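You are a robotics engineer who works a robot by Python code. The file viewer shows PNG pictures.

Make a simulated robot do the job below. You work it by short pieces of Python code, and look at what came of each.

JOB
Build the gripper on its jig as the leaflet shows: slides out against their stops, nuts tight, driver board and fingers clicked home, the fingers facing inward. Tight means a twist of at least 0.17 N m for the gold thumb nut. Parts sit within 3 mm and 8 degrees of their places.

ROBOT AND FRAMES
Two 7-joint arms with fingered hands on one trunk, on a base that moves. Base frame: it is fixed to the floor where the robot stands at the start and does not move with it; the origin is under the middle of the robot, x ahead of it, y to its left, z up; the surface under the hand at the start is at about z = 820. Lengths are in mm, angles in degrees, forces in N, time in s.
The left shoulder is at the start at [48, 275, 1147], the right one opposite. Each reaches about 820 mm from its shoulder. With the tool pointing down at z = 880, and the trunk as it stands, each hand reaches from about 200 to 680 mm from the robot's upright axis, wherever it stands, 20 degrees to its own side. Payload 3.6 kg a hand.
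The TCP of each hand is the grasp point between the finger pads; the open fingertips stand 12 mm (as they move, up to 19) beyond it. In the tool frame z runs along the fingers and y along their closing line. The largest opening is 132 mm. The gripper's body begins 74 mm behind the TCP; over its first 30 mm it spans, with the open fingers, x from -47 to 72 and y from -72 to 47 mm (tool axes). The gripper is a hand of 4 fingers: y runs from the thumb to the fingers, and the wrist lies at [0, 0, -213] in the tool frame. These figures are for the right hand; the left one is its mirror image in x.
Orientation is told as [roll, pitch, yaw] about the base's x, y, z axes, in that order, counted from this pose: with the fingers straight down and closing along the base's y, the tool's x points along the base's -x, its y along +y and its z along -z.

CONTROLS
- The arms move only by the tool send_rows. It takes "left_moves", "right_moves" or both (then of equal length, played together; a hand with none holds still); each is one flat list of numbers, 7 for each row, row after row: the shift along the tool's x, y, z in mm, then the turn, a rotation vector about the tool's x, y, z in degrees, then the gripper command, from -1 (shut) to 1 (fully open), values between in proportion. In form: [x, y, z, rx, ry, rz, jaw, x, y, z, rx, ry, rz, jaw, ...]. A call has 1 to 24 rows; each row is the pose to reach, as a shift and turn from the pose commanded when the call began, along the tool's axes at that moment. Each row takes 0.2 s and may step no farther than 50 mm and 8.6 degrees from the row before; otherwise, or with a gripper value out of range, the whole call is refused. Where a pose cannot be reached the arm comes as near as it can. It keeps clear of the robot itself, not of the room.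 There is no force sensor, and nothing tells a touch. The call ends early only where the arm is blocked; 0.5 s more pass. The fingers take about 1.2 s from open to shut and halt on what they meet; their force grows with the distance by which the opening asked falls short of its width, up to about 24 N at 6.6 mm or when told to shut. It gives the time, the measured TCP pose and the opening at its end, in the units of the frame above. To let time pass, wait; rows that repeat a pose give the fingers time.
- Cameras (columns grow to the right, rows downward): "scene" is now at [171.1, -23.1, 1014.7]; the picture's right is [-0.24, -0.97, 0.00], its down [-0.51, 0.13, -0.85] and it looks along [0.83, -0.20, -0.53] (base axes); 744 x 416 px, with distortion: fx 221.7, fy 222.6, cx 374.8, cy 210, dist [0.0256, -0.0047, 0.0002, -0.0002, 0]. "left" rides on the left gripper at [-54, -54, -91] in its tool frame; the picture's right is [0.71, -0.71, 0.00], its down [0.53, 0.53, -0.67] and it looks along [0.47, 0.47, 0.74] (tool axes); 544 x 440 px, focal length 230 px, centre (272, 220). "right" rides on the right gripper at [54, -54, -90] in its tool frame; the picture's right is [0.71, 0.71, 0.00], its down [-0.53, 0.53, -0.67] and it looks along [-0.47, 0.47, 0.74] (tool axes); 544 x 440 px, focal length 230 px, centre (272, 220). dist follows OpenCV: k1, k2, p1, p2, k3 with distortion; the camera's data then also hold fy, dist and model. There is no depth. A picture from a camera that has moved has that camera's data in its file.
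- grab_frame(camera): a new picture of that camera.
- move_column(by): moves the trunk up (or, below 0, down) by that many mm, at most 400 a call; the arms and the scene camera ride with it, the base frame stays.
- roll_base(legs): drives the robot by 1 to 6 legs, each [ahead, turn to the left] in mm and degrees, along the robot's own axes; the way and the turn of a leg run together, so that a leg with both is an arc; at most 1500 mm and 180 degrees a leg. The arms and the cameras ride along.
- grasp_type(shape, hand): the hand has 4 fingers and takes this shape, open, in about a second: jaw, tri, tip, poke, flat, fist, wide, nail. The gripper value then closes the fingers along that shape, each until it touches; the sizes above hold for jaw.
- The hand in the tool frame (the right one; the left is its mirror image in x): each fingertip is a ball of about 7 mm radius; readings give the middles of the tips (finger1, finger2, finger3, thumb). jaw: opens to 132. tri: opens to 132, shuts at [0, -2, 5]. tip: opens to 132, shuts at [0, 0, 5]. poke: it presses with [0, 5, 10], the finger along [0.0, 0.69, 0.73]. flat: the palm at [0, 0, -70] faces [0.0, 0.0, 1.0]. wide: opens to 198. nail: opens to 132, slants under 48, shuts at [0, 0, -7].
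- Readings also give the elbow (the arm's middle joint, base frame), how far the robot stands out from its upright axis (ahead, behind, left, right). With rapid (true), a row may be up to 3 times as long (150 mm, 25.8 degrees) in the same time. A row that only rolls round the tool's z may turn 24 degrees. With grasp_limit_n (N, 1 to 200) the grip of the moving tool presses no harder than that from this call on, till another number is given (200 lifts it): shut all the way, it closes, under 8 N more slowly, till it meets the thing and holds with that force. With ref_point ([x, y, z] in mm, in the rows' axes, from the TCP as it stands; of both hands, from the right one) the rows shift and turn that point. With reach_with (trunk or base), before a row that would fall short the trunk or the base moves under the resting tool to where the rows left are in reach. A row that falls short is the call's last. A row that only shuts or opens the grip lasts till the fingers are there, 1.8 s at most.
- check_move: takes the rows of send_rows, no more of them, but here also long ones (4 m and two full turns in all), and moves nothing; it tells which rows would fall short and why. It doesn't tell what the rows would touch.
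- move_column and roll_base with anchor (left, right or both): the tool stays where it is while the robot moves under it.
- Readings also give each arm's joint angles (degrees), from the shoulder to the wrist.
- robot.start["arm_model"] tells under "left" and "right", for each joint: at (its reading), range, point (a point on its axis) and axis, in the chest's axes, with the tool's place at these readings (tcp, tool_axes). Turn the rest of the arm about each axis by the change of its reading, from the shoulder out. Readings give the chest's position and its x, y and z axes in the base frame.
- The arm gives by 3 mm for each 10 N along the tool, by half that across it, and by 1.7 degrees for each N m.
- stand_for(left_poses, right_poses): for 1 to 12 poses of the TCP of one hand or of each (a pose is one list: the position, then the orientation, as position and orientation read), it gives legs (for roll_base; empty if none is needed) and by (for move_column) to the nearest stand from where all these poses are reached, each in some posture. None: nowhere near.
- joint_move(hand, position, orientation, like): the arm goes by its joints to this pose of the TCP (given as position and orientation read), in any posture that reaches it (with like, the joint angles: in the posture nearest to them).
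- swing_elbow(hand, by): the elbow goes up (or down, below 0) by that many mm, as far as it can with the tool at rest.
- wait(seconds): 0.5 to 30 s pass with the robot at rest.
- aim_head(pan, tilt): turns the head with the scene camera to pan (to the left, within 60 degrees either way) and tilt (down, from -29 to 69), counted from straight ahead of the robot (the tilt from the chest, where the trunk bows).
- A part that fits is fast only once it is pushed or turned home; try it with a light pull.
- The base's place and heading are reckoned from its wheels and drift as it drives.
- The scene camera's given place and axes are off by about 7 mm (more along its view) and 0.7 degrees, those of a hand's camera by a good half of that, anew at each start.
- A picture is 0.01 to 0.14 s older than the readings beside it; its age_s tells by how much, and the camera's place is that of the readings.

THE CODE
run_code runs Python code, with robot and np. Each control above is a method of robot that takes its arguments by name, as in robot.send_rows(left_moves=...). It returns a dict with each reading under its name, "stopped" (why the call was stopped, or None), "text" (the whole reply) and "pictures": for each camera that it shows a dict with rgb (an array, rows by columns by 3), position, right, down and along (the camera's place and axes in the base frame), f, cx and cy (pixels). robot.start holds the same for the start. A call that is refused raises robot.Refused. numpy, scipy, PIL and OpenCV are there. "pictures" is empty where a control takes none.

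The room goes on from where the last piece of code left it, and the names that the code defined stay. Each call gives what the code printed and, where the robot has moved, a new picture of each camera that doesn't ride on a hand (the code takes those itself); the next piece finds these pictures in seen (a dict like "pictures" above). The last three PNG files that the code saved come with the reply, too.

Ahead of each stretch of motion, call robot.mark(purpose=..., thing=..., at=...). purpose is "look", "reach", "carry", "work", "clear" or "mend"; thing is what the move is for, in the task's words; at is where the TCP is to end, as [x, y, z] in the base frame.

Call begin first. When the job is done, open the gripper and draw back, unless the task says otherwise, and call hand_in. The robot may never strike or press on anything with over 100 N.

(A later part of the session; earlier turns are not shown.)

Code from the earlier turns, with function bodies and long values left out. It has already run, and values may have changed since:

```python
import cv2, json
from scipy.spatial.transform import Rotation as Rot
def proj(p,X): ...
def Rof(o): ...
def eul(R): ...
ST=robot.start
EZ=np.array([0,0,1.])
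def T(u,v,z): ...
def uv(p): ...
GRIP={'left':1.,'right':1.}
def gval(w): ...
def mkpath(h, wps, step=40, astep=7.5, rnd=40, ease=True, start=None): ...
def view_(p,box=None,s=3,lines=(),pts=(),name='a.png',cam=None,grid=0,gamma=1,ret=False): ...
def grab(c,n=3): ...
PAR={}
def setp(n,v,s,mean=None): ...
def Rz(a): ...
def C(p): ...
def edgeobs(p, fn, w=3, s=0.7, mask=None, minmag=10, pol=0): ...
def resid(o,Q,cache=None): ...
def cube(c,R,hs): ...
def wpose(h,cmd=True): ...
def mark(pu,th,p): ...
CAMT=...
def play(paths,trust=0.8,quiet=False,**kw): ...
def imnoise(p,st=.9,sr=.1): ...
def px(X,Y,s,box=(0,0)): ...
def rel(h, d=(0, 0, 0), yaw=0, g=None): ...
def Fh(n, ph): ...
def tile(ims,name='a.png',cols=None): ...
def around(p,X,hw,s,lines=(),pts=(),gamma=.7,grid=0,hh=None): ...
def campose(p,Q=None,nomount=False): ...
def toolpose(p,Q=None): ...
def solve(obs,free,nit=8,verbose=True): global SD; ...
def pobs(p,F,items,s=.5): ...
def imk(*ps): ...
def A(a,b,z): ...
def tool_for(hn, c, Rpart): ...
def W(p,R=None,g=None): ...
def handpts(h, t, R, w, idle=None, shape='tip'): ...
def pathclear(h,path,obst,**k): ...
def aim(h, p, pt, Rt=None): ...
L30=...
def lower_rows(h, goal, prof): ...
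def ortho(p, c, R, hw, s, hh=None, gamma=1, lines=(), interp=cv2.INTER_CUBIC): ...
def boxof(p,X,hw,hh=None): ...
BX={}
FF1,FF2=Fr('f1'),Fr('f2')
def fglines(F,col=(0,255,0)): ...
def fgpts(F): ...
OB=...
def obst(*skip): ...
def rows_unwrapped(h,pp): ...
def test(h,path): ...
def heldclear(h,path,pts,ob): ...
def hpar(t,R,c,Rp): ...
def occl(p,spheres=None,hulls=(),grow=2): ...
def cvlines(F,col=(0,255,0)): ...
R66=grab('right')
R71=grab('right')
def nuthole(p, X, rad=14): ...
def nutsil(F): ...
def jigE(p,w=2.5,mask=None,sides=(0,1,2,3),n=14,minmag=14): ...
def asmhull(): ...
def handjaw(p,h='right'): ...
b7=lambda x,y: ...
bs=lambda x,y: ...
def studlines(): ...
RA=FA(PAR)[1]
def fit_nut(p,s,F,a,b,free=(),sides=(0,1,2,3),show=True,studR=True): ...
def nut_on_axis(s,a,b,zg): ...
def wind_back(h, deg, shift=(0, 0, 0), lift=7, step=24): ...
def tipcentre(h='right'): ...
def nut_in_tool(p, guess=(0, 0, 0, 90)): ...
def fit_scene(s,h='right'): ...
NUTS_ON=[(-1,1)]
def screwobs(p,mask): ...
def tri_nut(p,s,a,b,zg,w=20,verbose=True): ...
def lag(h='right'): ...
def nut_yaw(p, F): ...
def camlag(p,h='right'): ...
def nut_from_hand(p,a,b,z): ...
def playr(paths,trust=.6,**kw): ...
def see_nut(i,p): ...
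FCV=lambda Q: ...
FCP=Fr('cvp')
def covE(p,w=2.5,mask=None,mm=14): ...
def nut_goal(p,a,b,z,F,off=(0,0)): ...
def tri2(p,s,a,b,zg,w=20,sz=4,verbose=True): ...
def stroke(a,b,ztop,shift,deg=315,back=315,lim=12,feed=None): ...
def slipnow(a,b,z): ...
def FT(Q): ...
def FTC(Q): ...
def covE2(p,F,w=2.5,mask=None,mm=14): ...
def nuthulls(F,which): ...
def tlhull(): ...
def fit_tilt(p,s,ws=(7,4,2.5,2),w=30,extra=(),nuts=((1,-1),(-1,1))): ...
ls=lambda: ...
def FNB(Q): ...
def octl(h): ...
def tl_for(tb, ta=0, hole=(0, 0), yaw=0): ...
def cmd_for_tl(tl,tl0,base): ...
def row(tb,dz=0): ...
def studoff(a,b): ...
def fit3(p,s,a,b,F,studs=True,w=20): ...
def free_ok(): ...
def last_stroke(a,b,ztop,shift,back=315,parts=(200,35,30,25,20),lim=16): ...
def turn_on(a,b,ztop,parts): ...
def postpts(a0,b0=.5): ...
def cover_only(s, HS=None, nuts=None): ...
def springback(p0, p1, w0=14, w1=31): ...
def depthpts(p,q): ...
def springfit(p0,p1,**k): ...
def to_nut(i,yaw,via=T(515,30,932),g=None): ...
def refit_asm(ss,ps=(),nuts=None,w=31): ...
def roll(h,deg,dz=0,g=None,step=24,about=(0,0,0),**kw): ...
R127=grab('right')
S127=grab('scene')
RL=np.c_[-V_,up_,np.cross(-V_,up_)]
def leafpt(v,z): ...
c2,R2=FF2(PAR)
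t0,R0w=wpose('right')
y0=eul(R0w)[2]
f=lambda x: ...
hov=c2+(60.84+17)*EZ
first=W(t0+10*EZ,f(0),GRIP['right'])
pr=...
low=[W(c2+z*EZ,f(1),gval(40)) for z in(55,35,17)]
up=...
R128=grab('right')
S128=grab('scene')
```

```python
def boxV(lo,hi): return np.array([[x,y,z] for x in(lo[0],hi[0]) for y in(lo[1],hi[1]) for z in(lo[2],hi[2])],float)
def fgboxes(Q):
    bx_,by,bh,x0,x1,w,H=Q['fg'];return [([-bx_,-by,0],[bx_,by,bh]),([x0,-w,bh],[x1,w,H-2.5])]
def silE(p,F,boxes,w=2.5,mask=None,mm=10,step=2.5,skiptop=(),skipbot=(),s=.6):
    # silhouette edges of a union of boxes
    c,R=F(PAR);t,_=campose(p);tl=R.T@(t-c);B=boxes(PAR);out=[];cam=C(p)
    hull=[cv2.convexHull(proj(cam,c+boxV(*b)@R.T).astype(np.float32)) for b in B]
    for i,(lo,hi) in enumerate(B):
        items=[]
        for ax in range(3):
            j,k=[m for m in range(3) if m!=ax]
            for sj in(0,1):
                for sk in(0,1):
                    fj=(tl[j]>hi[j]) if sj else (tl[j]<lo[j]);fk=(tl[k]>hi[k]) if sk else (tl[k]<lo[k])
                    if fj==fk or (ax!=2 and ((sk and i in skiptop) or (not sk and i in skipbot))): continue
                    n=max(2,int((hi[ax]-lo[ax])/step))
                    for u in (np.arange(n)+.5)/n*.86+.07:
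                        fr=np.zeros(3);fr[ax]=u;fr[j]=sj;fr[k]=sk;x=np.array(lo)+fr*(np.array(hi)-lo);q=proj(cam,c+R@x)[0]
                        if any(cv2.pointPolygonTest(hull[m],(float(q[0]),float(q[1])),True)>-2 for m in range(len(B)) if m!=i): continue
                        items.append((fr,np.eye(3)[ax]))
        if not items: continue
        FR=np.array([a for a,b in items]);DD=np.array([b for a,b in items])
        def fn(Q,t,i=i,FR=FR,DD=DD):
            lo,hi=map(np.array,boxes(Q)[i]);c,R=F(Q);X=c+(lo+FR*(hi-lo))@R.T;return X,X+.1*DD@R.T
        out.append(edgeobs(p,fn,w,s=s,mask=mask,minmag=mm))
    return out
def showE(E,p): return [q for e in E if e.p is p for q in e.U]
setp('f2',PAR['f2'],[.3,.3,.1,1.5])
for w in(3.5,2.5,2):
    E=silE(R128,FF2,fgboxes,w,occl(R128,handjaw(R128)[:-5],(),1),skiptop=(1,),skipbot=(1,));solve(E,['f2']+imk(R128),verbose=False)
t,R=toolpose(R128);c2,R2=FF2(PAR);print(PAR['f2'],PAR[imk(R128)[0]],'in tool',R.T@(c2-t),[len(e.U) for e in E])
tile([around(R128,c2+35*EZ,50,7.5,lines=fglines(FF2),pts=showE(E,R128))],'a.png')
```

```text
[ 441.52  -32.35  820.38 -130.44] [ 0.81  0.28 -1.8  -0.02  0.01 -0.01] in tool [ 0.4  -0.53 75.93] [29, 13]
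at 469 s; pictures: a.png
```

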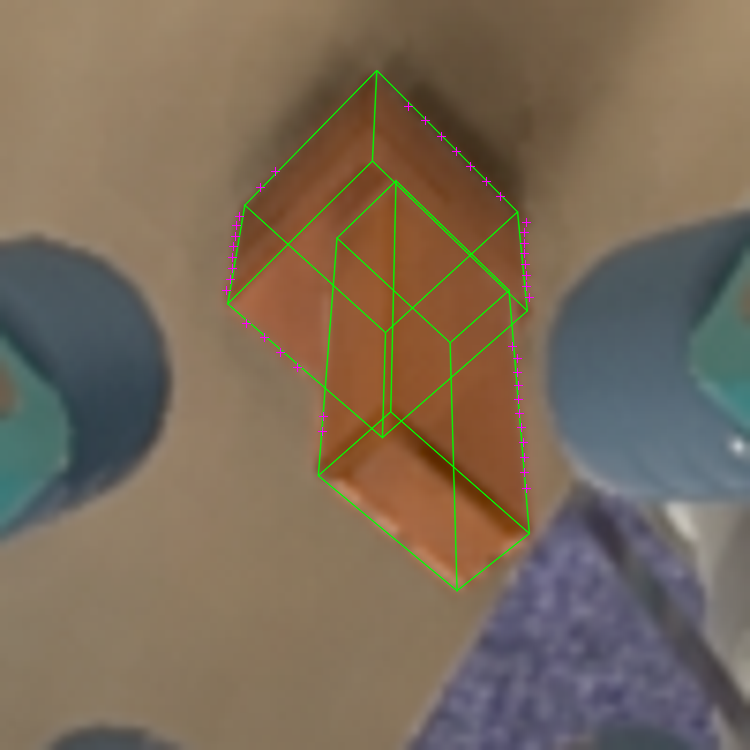

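```python
goal=aim('right',R128,c2+16.5*EZ,Rof([0,0,49.6]))
pr=lower_rows('right',goal,[(.6,48),(1,26),(1,8),(1,0)])
play({'right':pr},trust=0);print(ST['right_fingertips'])
R129=grab('right');imnoise(R129)
for w in(3.5,2.5,2):
    E2=silE(R129,FF2,fgboxes,w,occl(R129,handjaw(R129)[:-5],(),1),skiptop=(1,),skipbot=(1,),mm=8);solve(E+E2,['f2']+imk(R128,R129),verbose=False)
t,R=toolpose(R129);c2,R2=FF2(PAR);print(PAR['f2'],PAR[imk(R129)[0]],'in tool',R.T@(c2-t),[len(e.U) for e in E2])
tile([around(R129,c2+30*EZ,90,4.5,lines=fglines(FF2),pts=showE(E2,R129))],'a.png')
```

```text
right t 470.6 uvz [426.9 119.1 837.3] eul [-0.1  0.3 49.7] err(uvz) cam [ 0.4 -1.2 -1.4] read [-0.3 -0.  -0.2] [-0.2  0.   0. ] w 41.5 q [  68   33  -81  137 -112   93  132]
[[27.2, 0.1, 4.7], [0.6, 26.0, 5.6], [-26.1, 0.6, 5.0], [0.4, -27.2, 5.2]]
[ 441.58  -32.53  820.39 -130.83] [-0.64  1.77 -0.69  0.02  0.07  0.01] in tool [-0.25 -0.51 16.29] [28, 8]
at 471 s; pictures: scene, a.png
```

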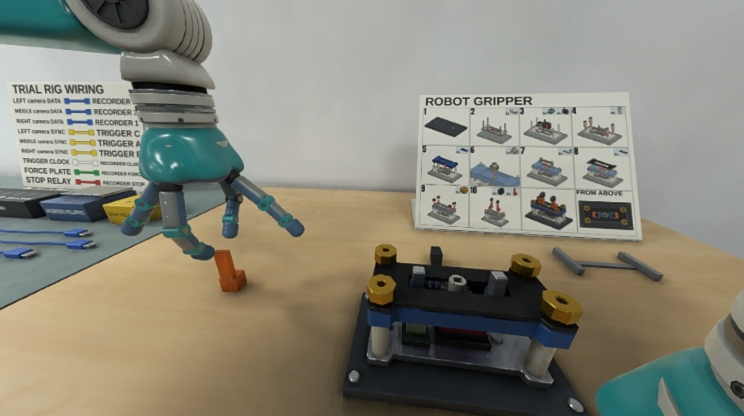

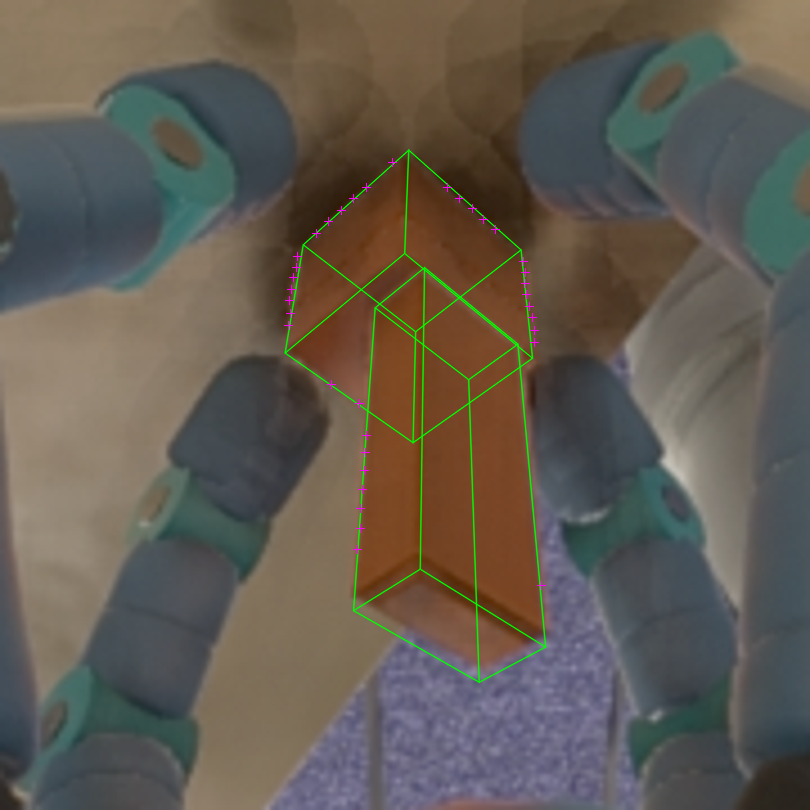

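```python
play({'right':[rel('right',(0,0,.5),g=-1)]},trust=0,grasp_limit_n=18);print(ST['right_fingertips'],tipcentre())
R130=grab('right');imnoise(R130);t,R=toolpose(R130)
v=hpar(t,R,c2,R2);tc=tipcentre();v[:2]=tc[:2];print(v);setp('fh',v,[.6,.6,1.2,2.5,1.5,1.5]);F=Fh('fh',R130)
def held_fit(p,n='fh',boxes=fgboxes,w=16,shape='jaw',ws=(3,2,2),**k):
    F=Fh(n,p)
    for ww in ws:
        E=silE(p,F,boxes,ww,occl(p,handpts(p['cam'],*toolpose(p),w,shape=shape)[:-5],(),1)&nearfing(p,w,shape),mm=8,**k);solve(E,[n],verbose=False)
    print(PAR[n].round(2),SD[n].round(2),[len(e.U) for e in E]);return E
def nearfing(p,w,shape):
    # only the fingers on the camera's side can hide the held part
    t,R=toolpose(p);S=handpts(p['cam'],t,R,w,shape=shape)[:-5];cx=R@np.r_[CAMT[p['cam']][0][:2],0];S=S[((S[:,:3]-t)@cx>0)|((S[:,:3]-t)@R[:,2]<-70)];return occl(p,S,(),1)
E=held_fit(R130,skiptop=(1,),skipbot=(1,))
tile([around(R130,c2+30*EZ,90,4.5,lines=fglines(F),pts=showE(E,R130)),around(R130,c2+30*EZ,90,4.5)],'a.png')
```

```text
right t 472.5 uvz [427.  119.7 839.4] eul [-0.1  0.3 49.7] err(uvz) cam [ 0.5 -0.5  0.1] read [ 0.8 -0.9 -0.7] [-0.3  0.   0. ] w 19.4 q [  69   33  -81  137 -112   93  132]
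[[12.1, -0.1, 4.1], [-0.1, 14.4, 3.8], [-15.9, -0.2, 5.3], [-0.3, -15.4, 4.2]] [-1.9 -0.5  0. ]
[ -1.9   -0.5   18.96 179.48   0.13  -0.34]
[ -0.85  -0.63  17.14 183.31   1.22  -1.08] [0.35 0.39 0.54 1.61 0.63 0.74] [7, 18]
at 473 s; pictures: scene, a.png
```

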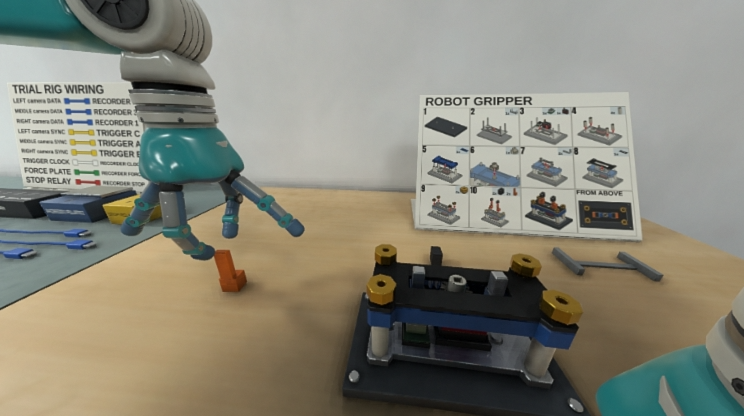

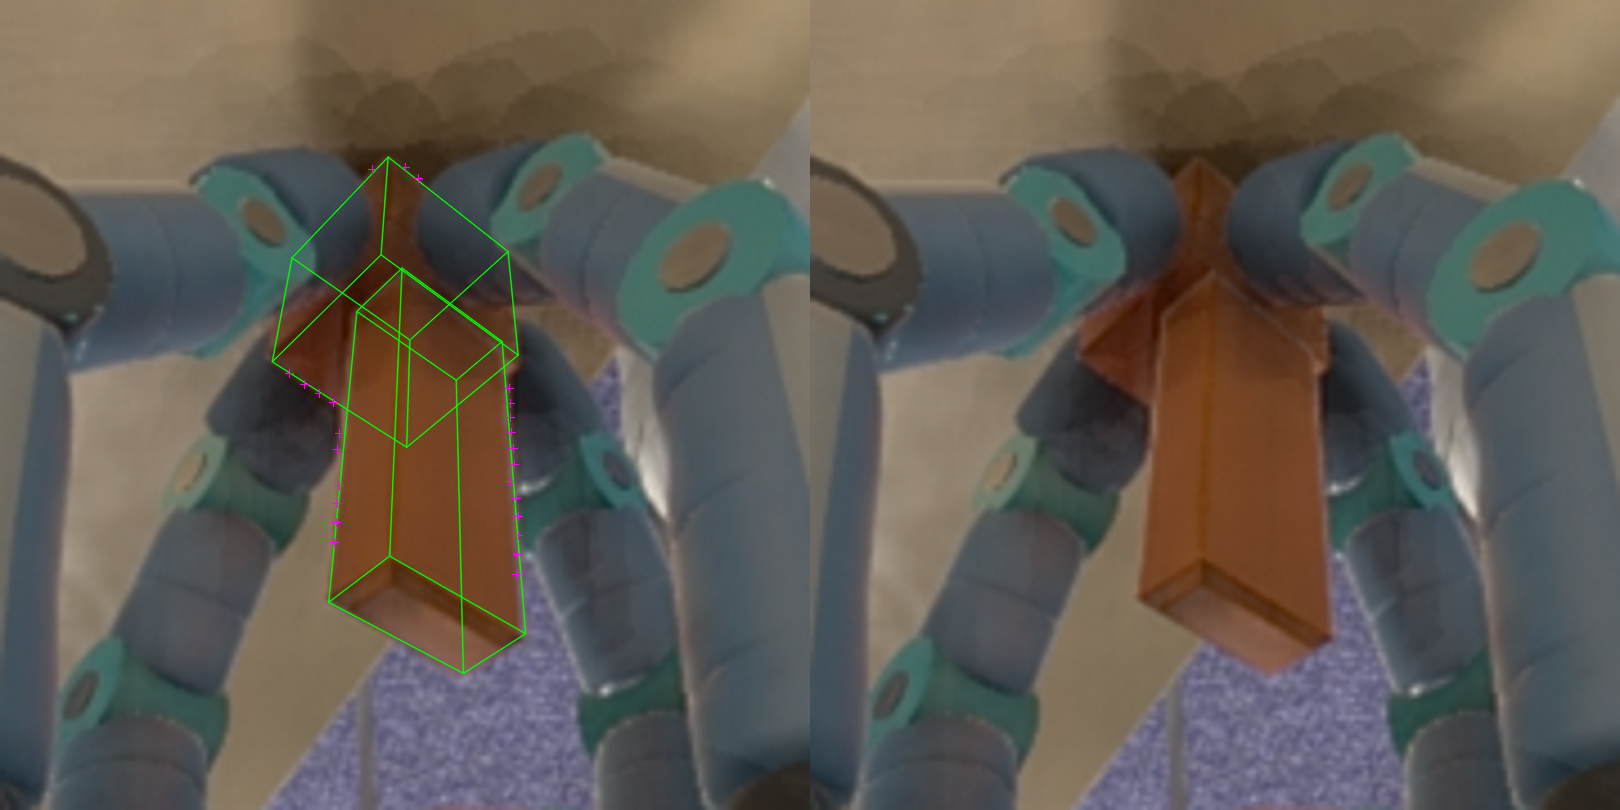

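```python
S130=grab('scene');imnoise(S130)
refit_asm([S128,S130],[R127],w=28)
setp('p1',[34.5,-.5,72,0],[1.5,1.5,1,2]);setp('p2',[-34,-.5,72,0],[1.5,1.5,1,2]);setp('pg',[4.9],[.2])
def FPo(n):
    def F(Q): c,R=FT(Q);v=Q[n];return c+R@v[:3],R@Rz(v[3])
    return F
FP1,FP2=FPo('p1'),FPo('p2')
def postbox(Q): h=Q['pg'][0];return [([-h,-h,-12],[h,h,-.6])]
def postlines(F,col=(0,255,255)): c,R=F(PAR);h=PAR['pg'][0];return [(l,col) for l in cube(c-6.3*R[:,2],R,[h,h,5.7])]
def postE(p,F,w=2,mask=None): return silE(p,F,postbox,w,mask,mm=14,step=1.6,skipbot=(0,))
for w in(3,2,2):
    E=[]
    for s in(S128,S130): E+=postE(s,FP1,w)+postE(s,FP2,w)
    m=occl(R127,handjaw(R127)[:-5],(),1);E+=postE(R127,FP1,w,m)+postE(R127,FP2,w,m)
    solve(E,['p1','p2'],verbose=w==2)
pl=postlines(FP1)+postlines(FP2)
tile([around(S130,A(0,0,65),55,7,lines=pl,pts=showE(E,S130)),around(R127,A(20,0,65),110,3.5,lines=pl,pts=showE(E,R127))],'a.png')
```

```text
tl [ 0.31  1.01  0.   -0.61 -0.   -0.  ] [0.22 0.24 0.02 0.14 0.01 0.01]
p1 [34.2  -0.33 73.58  1.26] +- [0.08 0.2  0.23 1.14]
p2 [-34.25  -2.33  73.36   0.78] +- [0.42 0.83 0.58 1.51]
p1 [34.2  -0.34 73.57  1.25] +- [0.08 0.2  0.22 1.13]
p2 [-33.95  -1.92  73.68   1.24] +- [0.4  0.8  0.55 1.5 ]
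at 473 s; pictures: a.png
```

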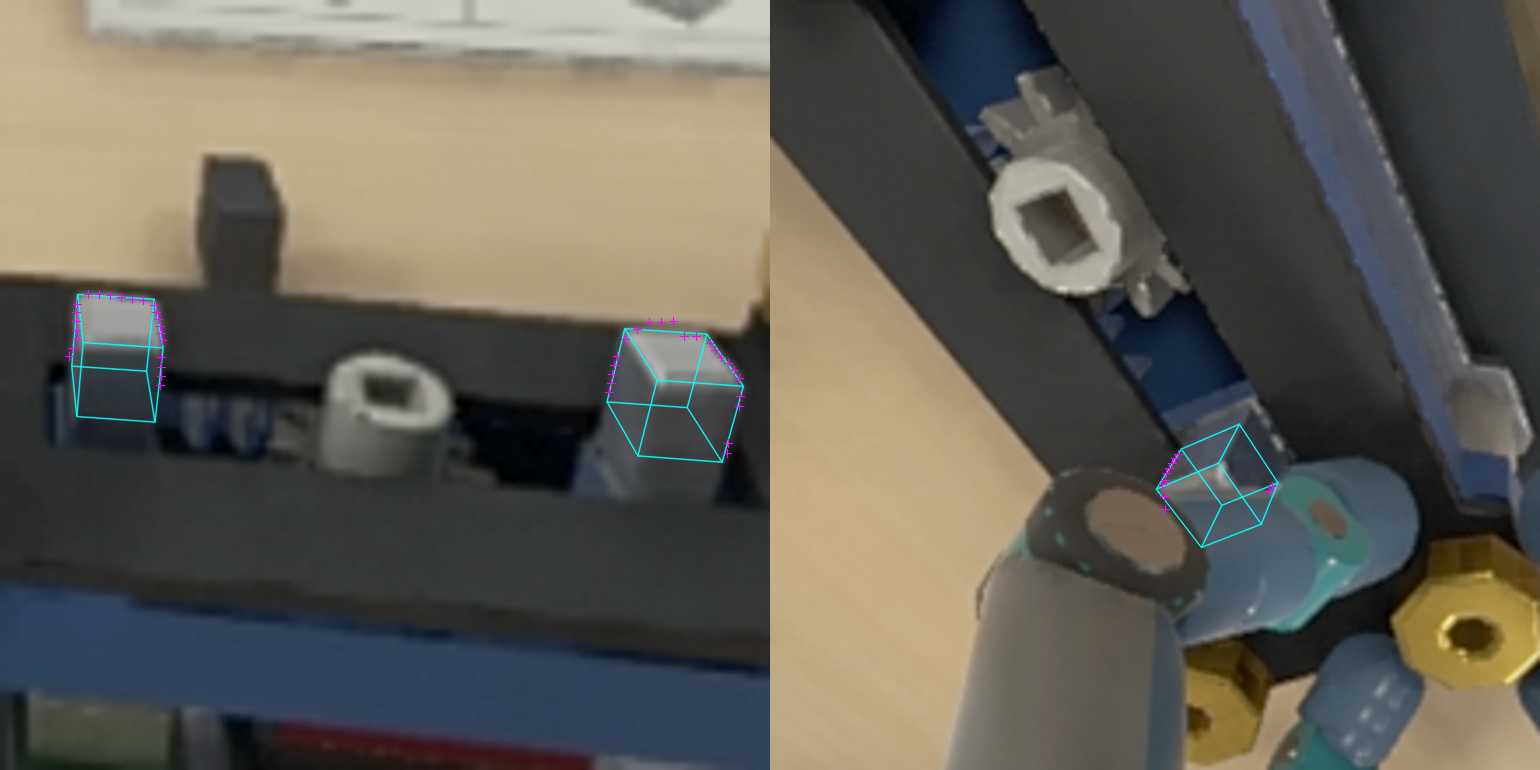

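```python
setp('fh',[-.9,-.6,17.2,180.5,0,0],[.6,.6,.8,2,1,1])
cp,Rp=FP1(PAR);tt,Rt=tool_for('fh',cp+7.5*EZ,RA@Rz(180));t0,R0w=wpose('right');print(eul(Rt),uv(tt))
y0,y1=eul(R0w)[2],eul(Rt)[2];f=lambda x:Rof([0,0,y0+(y1-y0)*x])
pr=mkpath('right',[W(t0+T(4,2,35),f(0)),W(t0+T(30,28,104),f(.35)),W(tt+T(-22,-14,14),f(.9)),W(tt,Rt)],step=30,astep=8,rnd=28)
del OB['f2'];v=PAR['fh'];c_,R_=Fh('fh',R130)(PAR);t,R=toolpose(R130);HP=(fgpts(Fh('fh',R130))[:,:3]-t)@R
print(len(pr),test('right',pr),pathclear('right',pr,obst(),shape='jaw'),heldclear('right',pr,HP,obst()))
assert test('right',pr).startswith('every') and heldclear('right',pr,HP,obst()).min()>5
mark('carry','orange finger',tt-20*EZ)
play({'right':pr});print(ST['right_fingertips'])
R131=grab('right');S131=grab('scene');imnoise(R131);imnoise(S131);F=Fh('fh',R131)
pl=postlines(FP1)+fglines(F)+cvlines(FTC,(255,0,0))
tile([around(R131,A(34,0,88),85,4.5,lines=pl),around(S131,A(34,0,92),60,6.4,lines=pl)],'a.png')
```

```text
[ 0.   0.  69.2] [551.28 217.48 937.43]
9 every row is in reach [42.1 34.6 36.  46.6 47.9 40.3 35.3 19.5 13.4] [77.4 69.8 60.8 53.3 44.3 35.6 28.3 15.2  9.1]
right t 474.8 uvz [550.4 217.5 937.2] eul [ 0.3  0.4 69.3] err(uvz) cam [-0.9 -0.  -0.3] read [ 0.4  0.1 -1. ] [-0.2  0.4  0.1] w 19.3 q [ 86  21 -68 104 -94  95  95]
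[[12.1, -0.1, 4.1], [-0.1, 14.4, 3.8], [-14.9, 0.3, 3.9], [0.4, -14.0, 3.8]]
at 475 s; pictures: scene, a.png
```

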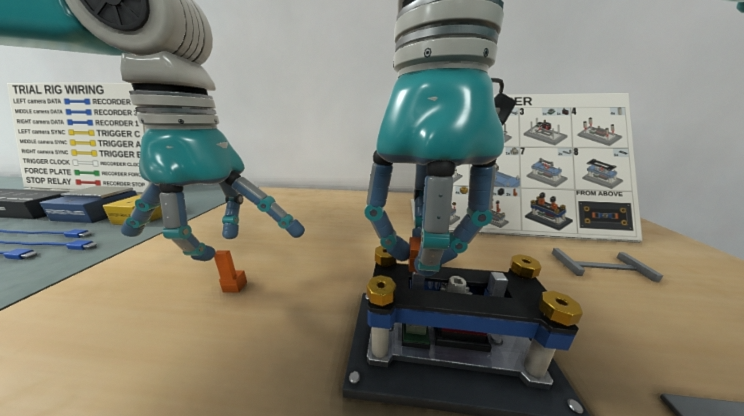

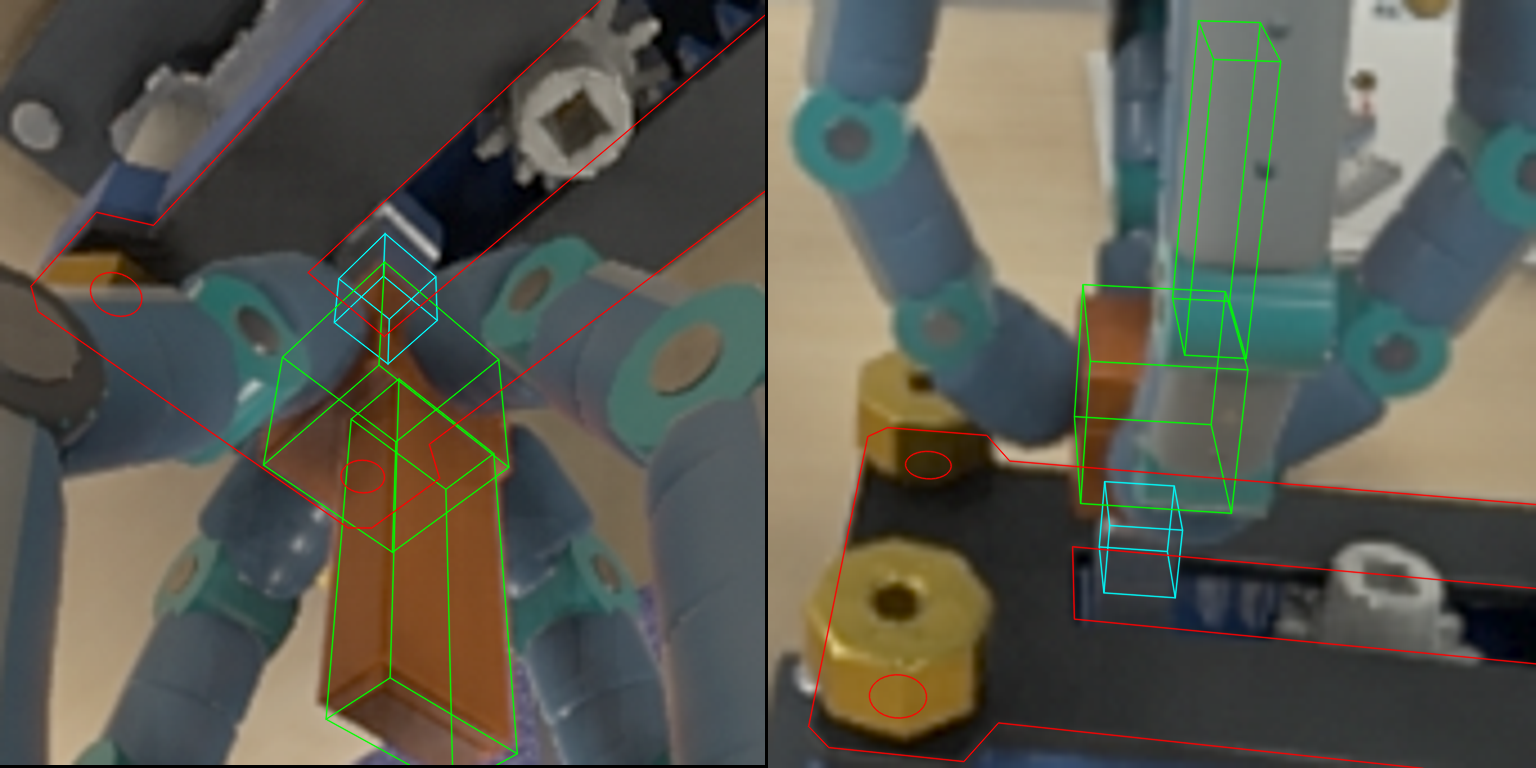

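```python
R131=grab('right');S131=grab('scene');imnoise(R131);imnoise(S131);F=Fh('fh',R131)
def sceneE(im,HS,held,ww,extra=()):
    # fixed references: jig, cover outline, nut holes
    hand=im['cam']!='scene';H_=HS[:-5] if hand else HS;nh_=nuthulls(FT,NUTS_ON)
    E=jigE(im,ww,occl(im,H_,tlhull()+held+list(extra),3),(0,1,2,3) if hand else (1,2,3),n=24)+covE2(im,FTC,ww,occl(im,H_,nh_+held+list(extra),3))
    m=occl(im,H_,held+list(extra),5);c,R=FT(PAR)
    for ab in NUTS_ON:
        x=[66.05*ab[0],25*ab[1],74.6];q=proj(C(im),c+R@x)[0];h_,w_=m.shape
        if 15<q[0]<w_-15 and 15<q[1]<h_-15 and not m[int(q[1]),int(q[0])] and (not hand or q[1]<300):
            try: E+=pobs(im,FT,[(x,nuthole(im,c+R@x,12)[0])],.5)
            except Exception: pass
    return E
def fghulls(F): c,R=F(PAR);return [c+boxV(*b)@R.T for b in fgboxes(PAR)]
HS=handpts('right',*toolpose(R131),15,shape='jaw')
for ww in(3.5,2.5,2):
    E0=sceneE(R131,HS,fghulls(F),ww)+sceneE(S131,HS,fghulls(F),ww);solve(E0,imk(R131,S131),verbose=False)
print([PAR[k].round(2) for k in imk(R131,S131)])
pl=postlines(FP1)+cvlines(FTC,(255,0,0))
BX['R131']=(boxof(R131,A(34,0,88),62),6.4) if False else None
b1=[205,100,345,260];b2=[385,215,470,312]
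i1=view_(R131,b1,5.5,cam=C(R131),gamma=.7,ret=True,lines=postlines(FP1)[:0]);i2=view_(S131,b2,9,cam=C(S131),gamma=.7,ret=True)
tile([i1,i2],'a.png');print(proj(C(R131),A(34,0,88)),proj(C(S131),A(34,0,88)))
```

```text
[array([-0.43, -0.76, -0.68, -0.02,  0.01, -0.04]), array([ 0.27, -0.47,  0.26, -0.05,  0.01, -0.01])]
[[261.69 197.42]] [[420.45 255.46]]
at 475 s; pictures: a.png
```

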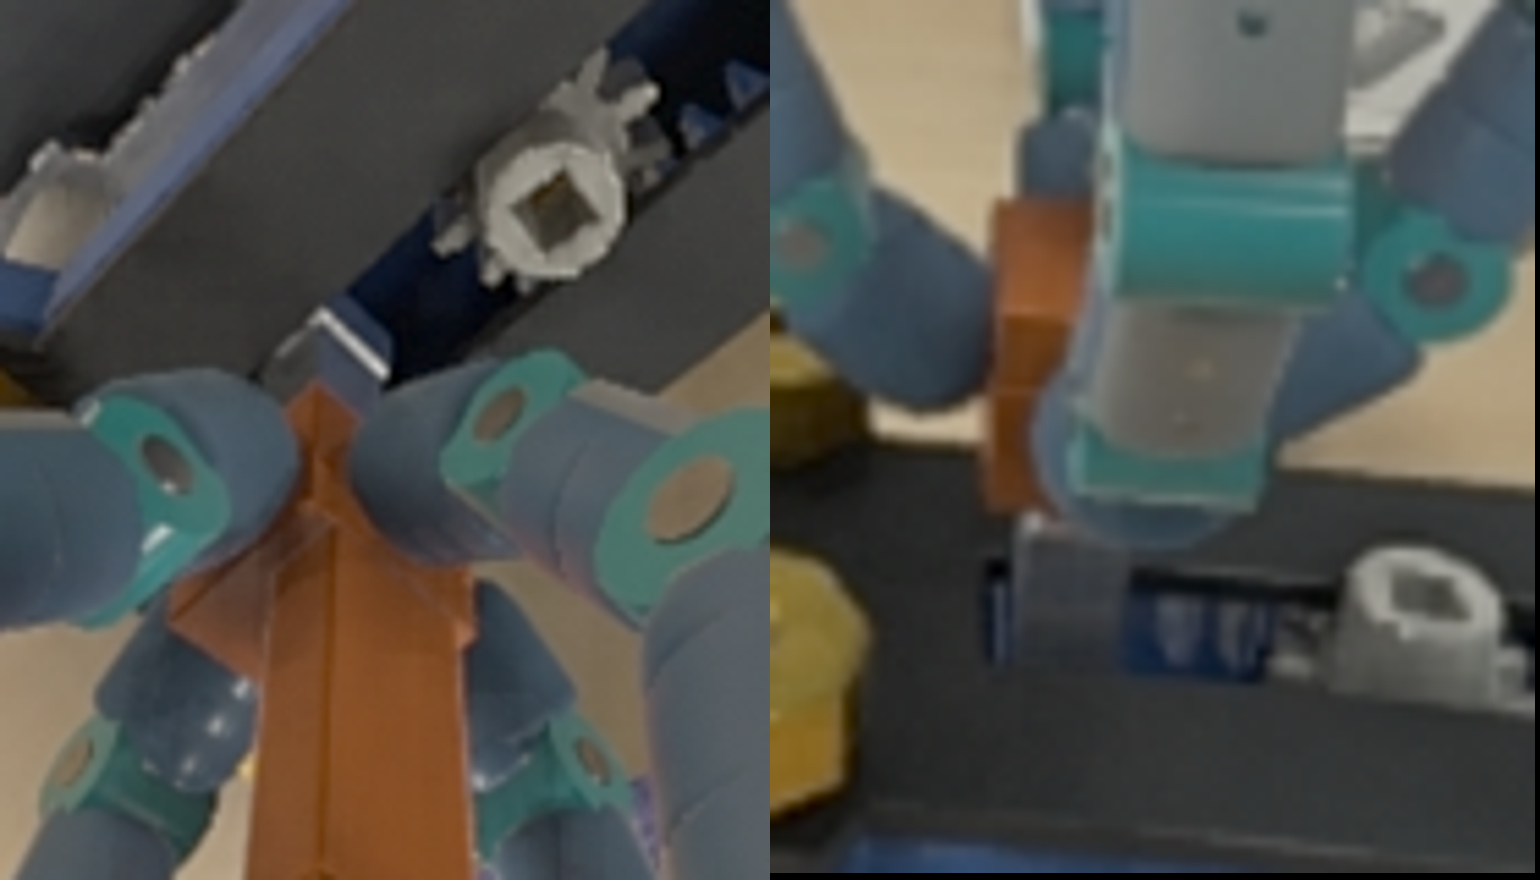

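```python
def fc(sx,sy,top): return lambda Q:[sx*Q['fg'][0],sy*Q['fg'][1],Q['fg'][2]*top]
PT=pobs(R131,F,[(fc(1,1,0),px(320,376,5.5,b1)),(fc(1,1,1),px(318,497,5.5,b1)),(fc(-1,1,1),px(168,625,5.5,b1)),(fc(1,-1,1),px(474,638,5.5,b1))],.5)
PT+=pobs(S131,F,[(fc(-1,1,1),px(996-770,200,9,b2)),(fc(-1,-1,1),px(1000-770,315,9,b2)),(fc(-1,-1,0),px(988-770,508,9,b2))],.5)
setp('fh',[-.9,-.6,17.2,180.5,0,0],[1,1,1,2.5,1.5,1.5]);setp('p1',PAR['p1'],[.3,.4,.3,1]);setp('fg',PAR['fg'],[.25,.25,.4,.25,.25,.2,.3])
solve(E0+PT,['fh']+imk(R131,S131))
for ww in(2,2):
    E1=silE(R131,F,fgboxes,ww,nearfing(R131,15,'jaw'),mm=8,skiptop=(1,),skipbot=(1,))+silE(S131,F,fgboxes,ww,occl(S131,HS[(HS[:,:3]-F(PAR)[0])@RA[:,1]>6],(),1),mm=8,skiptop=(1,),skipbot=(1,))
    E2=postE(S131,FP1,ww,occl(S131,HS,fghulls(F),1))+postE(R131,FP1,ww,occl(R131,HS[:-5],fghulls(F),1))
    solve(E0+PT+E1+E2,['fh','p1','fg']+imk(R131,S131))
def rel_to(F,G):
    c,R=F(PAR);g,Rg=G(PAR);return (Rg.T@(c-g)).round(2),Rot.from_matrix(Rg.T@R).as_euler('xyz',degrees=True).round(1)
print('finger in post',rel_to(F,FP1),[np.round(resid(x,PAR),1).tolist() for x in PT])
pl=postlines(FP1)+fglines(F)
tile([view_(R131,[205,100,345,300],4.4,cam=C(R131),gamma=.7,ret=True,lines=pl,pts=showE(E1+E2,R131)),view_(S131,b2,9,cam=C(S131),gamma=.7,ret=True,lines=pl,pts=showE(E1+E2,S131))],'a.png')
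```

```text
fh [ -1.22  -0.89  17.83 178.8   -0.97   0.17] +- [0.29 0.32 0.31 0.72 0.81 0.76]
fh [ -1.16  -0.59  17.51 178.87  -0.38   0.39] +- [0.2  0.26 0.31 0.57 0.64 0.51]
p1 [34.15 -0.32 73.57  1.35] +- [0.21 0.4  0.3  0.96]
fg [ 9.76 10.44 21.3   2.17 10.13  7.58 60.85] +- [0.11 0.14 0.27 0.23 0.2  0.17 0.3 ]
fh [ -1.17  -0.46  17.47 179.22   0.29   0.3 ] +- [0.2  0.26 0.32 0.57 0.58 0.52]
p1 [34.15 -0.32 73.57  1.35] +- [0.21 0.4  0.3  0.96]
fg [ 9.78 10.44 21.33  2.06 10.22  7.71 60.85] +- [0.11 0.14 0.28 0.23 0.2  0.15 0.3 ]
finger in post (array([-0.67,  1.24,  6.13]), array([ -0.6,  -0.7, 178. ])) [[0.3, 0.5], [-0.9, 1.2], [-0.1, -0.2], [-0.2, -0.4], [0.1, -0.2], [0.2, -0.5], [0.2, 0.2]]
at 475 s; pictures: a.png
```

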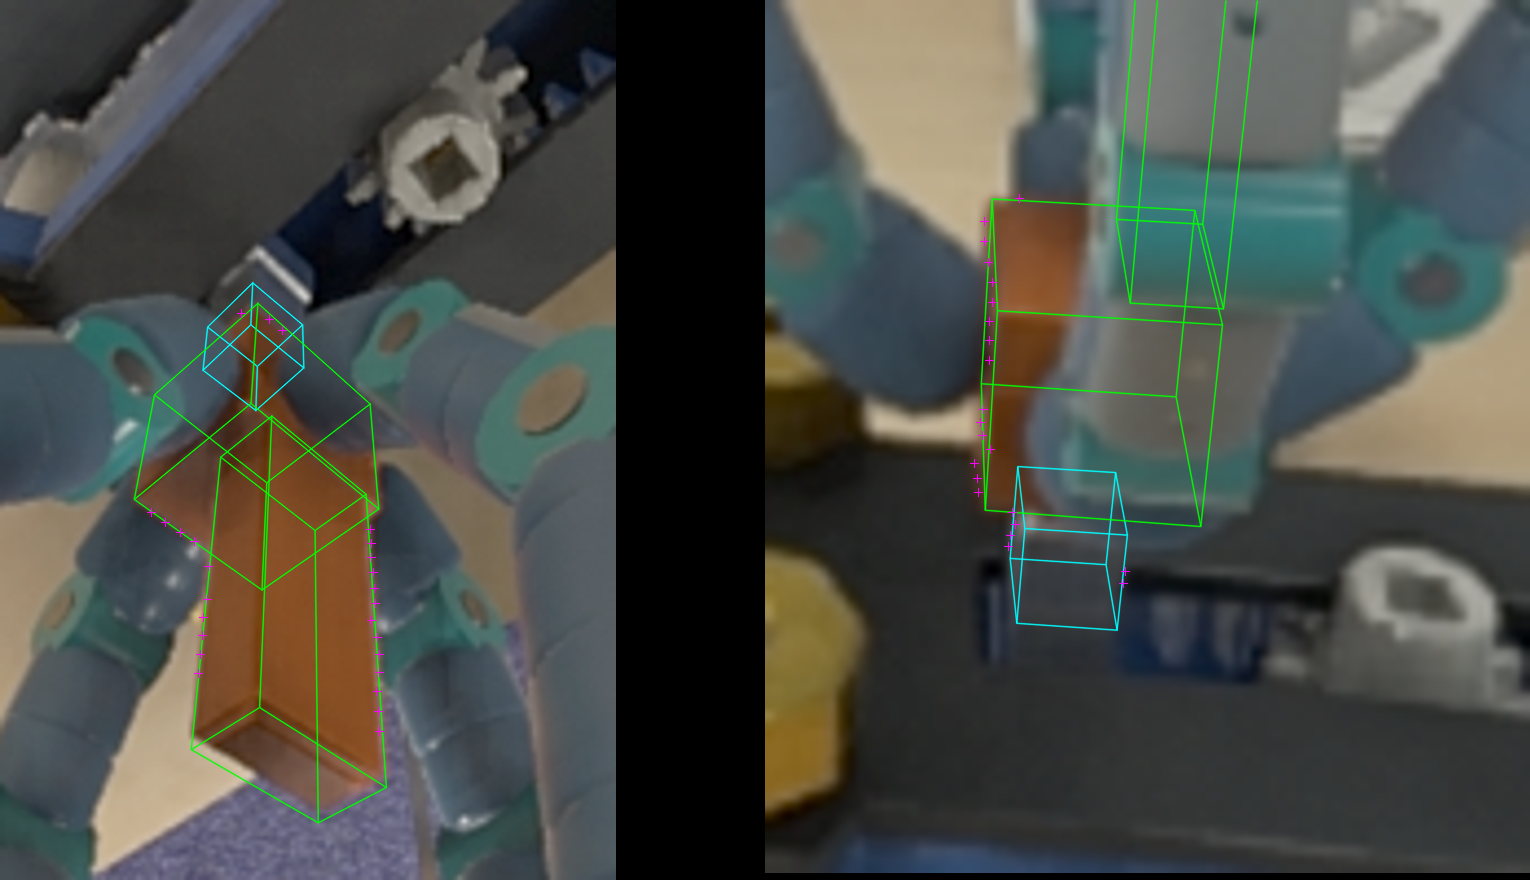

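```python
cp,Rp=FP1(PAR);c_,R_=F(PAR);t,R=toolpose(R131)
D=Rz(1.2);goal=aim('right',R131,cp+RA@[0,.15,0]-5*EZ+D@(t-c_),D@R)
pr=lower_rows('right',goal,[(1,8.5),(1,6),(1,4),(1,2),(1,0)])
play({'right':pr},trust=0);print(ST['right_fingertips'])
```

```text
right t 476.3 uvz [551.9 218.2 925.9] eul [ 0.4  0.2 70.1] err(uvz) cam [-0.3  0.1 -0.3] read [-0.3 -0.8  0.3] [-0.   0.3 -0.3] w 18.8 q [ 85  21 -70 104 -95  94  94]
[[9.6, 0.4, 4.1], [-0.2, 13.1, 2.9], [-12.4, 0.1, 4.1], [-0.2, -11.0, 2.5]]
at 476 s; pictures: scene
```

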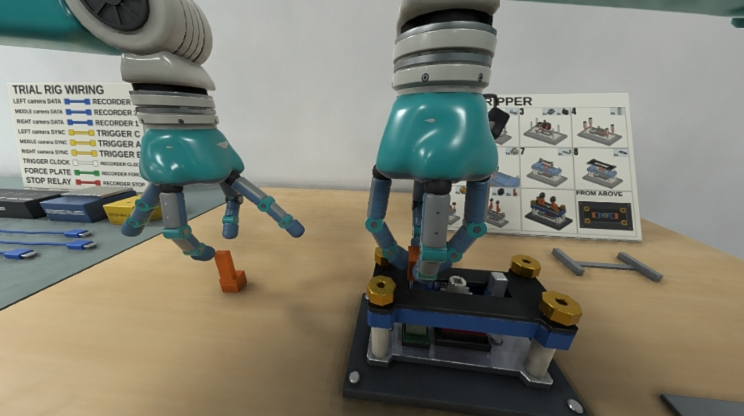

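```python
def fit_held(h,n,G,boxes=fgboxes,hulls=fghulls,w=15,shape='jaw',prior=(.4,.4,.6,1,1,1),zoom=(62,45),cen=None,skiptop=(1,),skipbot=(1,),extra=(),lines=fglines,gl=lambda G:postlines(G)):
    p=grab(h);s=grab('scene');imnoise(p);imnoise(s);F=Fh(n,p);setp(n,PAR[n],prior);HS=handpts(h,*toolpose(p),w,shape=shape)
    for ww in(3.5,2.5,2):
        E0=sceneE(p,HS,hulls(F),ww,extra)+sceneE(s,HS,hulls(F),ww,extra);solve(E0,imk(p,s),verbose=False)
    ds=campose(s)[0]-F(PAR)[0];ds[2]=0;ds/=np.linalg.norm(ds)
    for ww in(3,2,2):
        E1=silE(p,F,boxes,ww,nearfing(p,w,shape),mm=8,skiptop=skiptop,skipbot=skipbot)+silE(s,F,boxes,min(ww,2.5),occl(s,HS[(HS[:,:3]-F(PAR)[0])@ds>4],nuthulls(FT,[(1,1),(-1,1)]),1),mm=8,skiptop=skiptop,skipbot=skipbot)
        solve(E0+E1,[n]+imk(p,s),verbose=False)
    print(n,PAR[n].round(2),'rel',rel_to(F,G),'in asm',rel_to(F,FT)[0],[PAR[k][:3].round(1).tolist() for k in imk(p,s)],[len(e.U) for e in E1])
    pl=gl(G)+lines(F);c=F(PAR)[0]+(12 if cen is None else cen)*EZ
    tile([around(p,c,zoom[0]*1.4,385/zoom[0]/1.4,lines=pl,pts=showE(E1,p)),around(s,c,zoom[1],385/zoom[1],lines=pl,pts=showE(E1,s))],'a.png');return p,s,F
R132,S132,F=fit_held('right','fh',FP1)
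```

```text
fh [ -1.45  -0.23  16.77 178.53  -1.43  -1.26] rel (array([-0.02,  0.38, -3.79]), array([  1. ,   1. , 178.2])) in asm [34.12  0.05 69.77] [[-0.9, -1.0, -0.2], [0.2, -0.8, 0.1]] [5, 19, 18, 0]
at 476 s; pictures: a.png
```

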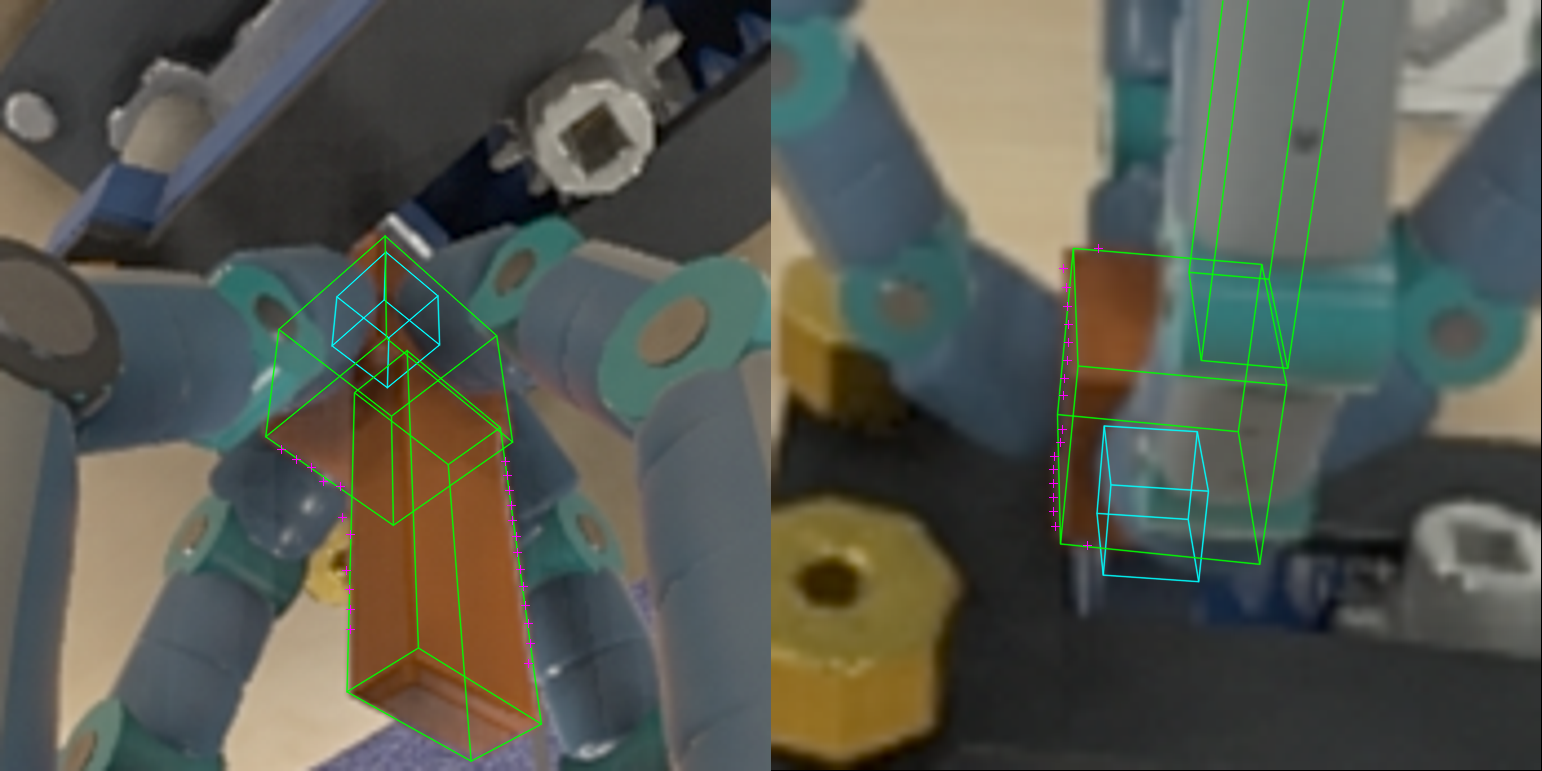

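```python
mark('work','orange finger',A(34.2,0,77))
play({'right':[rel('right',(0,0,-z)) for z in(2,4.5,7)]},trust=0);print(ST['right_fingertips'])
```

```text
right t 477.4 uvz [552.2 219.  919.2] eul [ 0.3  0.2 70.1] err(uvz) cam [-0.   0.9  0. ] read [ 0.7  0.3 -1.2] [-0.   0.2 -0.3] w 18.6 q [ 84  20 -70 104 -96  94  94]
[[9.6, 0.4, 4.1], [-0.2, 13.1, 2.9], [-12.4, 0.1, 4.1], [0.2, -11.8, 2.1]]
at 477 s; pictures: scene
```

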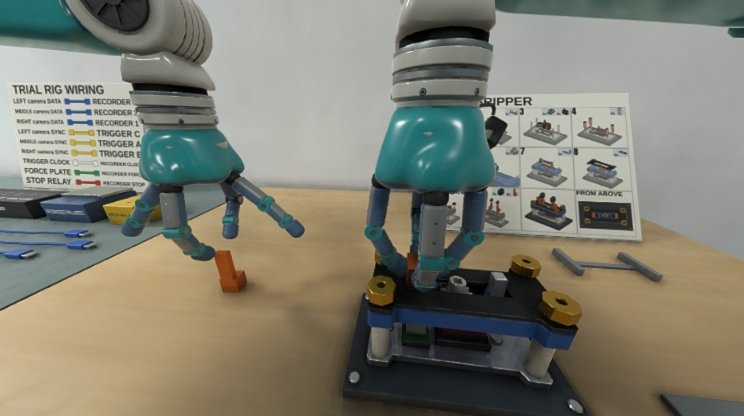

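```python
R133,S133,F=fit_held('right','fh',FP1)
```

```text
fh [ -1.46  -0.29  16.54 178.36  -2.13  -1.95] rel (array([  1.15,   1.  , -10.75]), array([  1.8,   1.8, 178. ])) in asm [35.28  0.71 62.82] [[-1.8, -0.4, -0.7], [0.2, -0.6, 0.2]] [7, 20, 16, 0]
at 477 s; pictures: a.png
```

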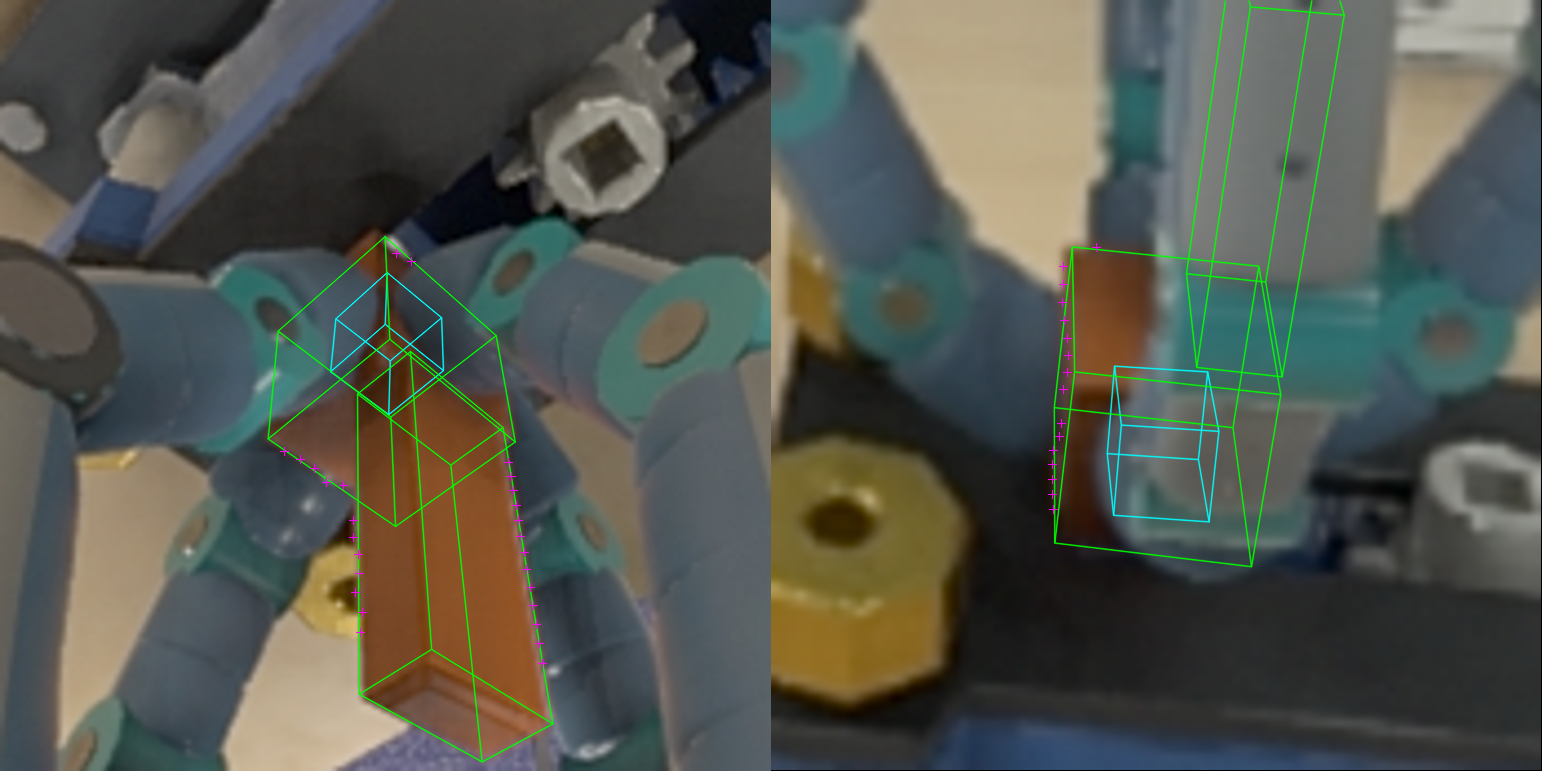

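```python
play({'right':[rel('right',(0,0,-z)) for z in(2,4,6)]},trust=0,grasp_limit_n=200);print(ST['right_fingertips'])
```

```text
right t 478.2 uvz [551.7 219.3 916.9] eul [ 0.3  0.2 70.2] err(uvz) cam [-0.5  1.1  3.7] read [0.3 0.8 5. ] [ 0.   0.2 -0.2] w 18.4 q [ 84  20 -70 103 -96  94  93]
[[9.6, 0.4, 4.1], [-0.2, 13.1, 2.9], [-12.1, 0.0, 3.7], [0.6, -9.7, 0.9]]
at 478 s; pictures: scene
```

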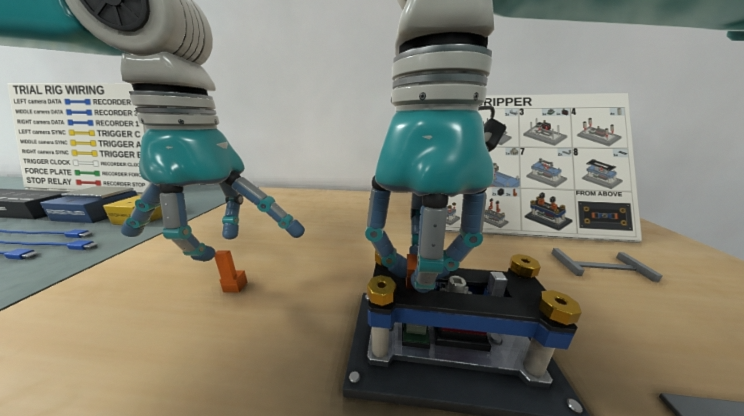

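```python
R134,S134,F=fit_held('right','fh',FP1,prior=(.4,.4,1,2,1,1))
```

```text
fh [ -1.3   -0.7   16.35 179.    -1.26  -1.96] rel (array([  1.22,   0.55, -12.4 ]), array([  0.9,   1.8, 178.7])) in asm [35.36  0.25 61.17] [[-1.3, -0.6, -0.2], [0.2, -0.4, 0.1]] [8, 19, 17, 0]
at 478 s; pictures: a.png
```

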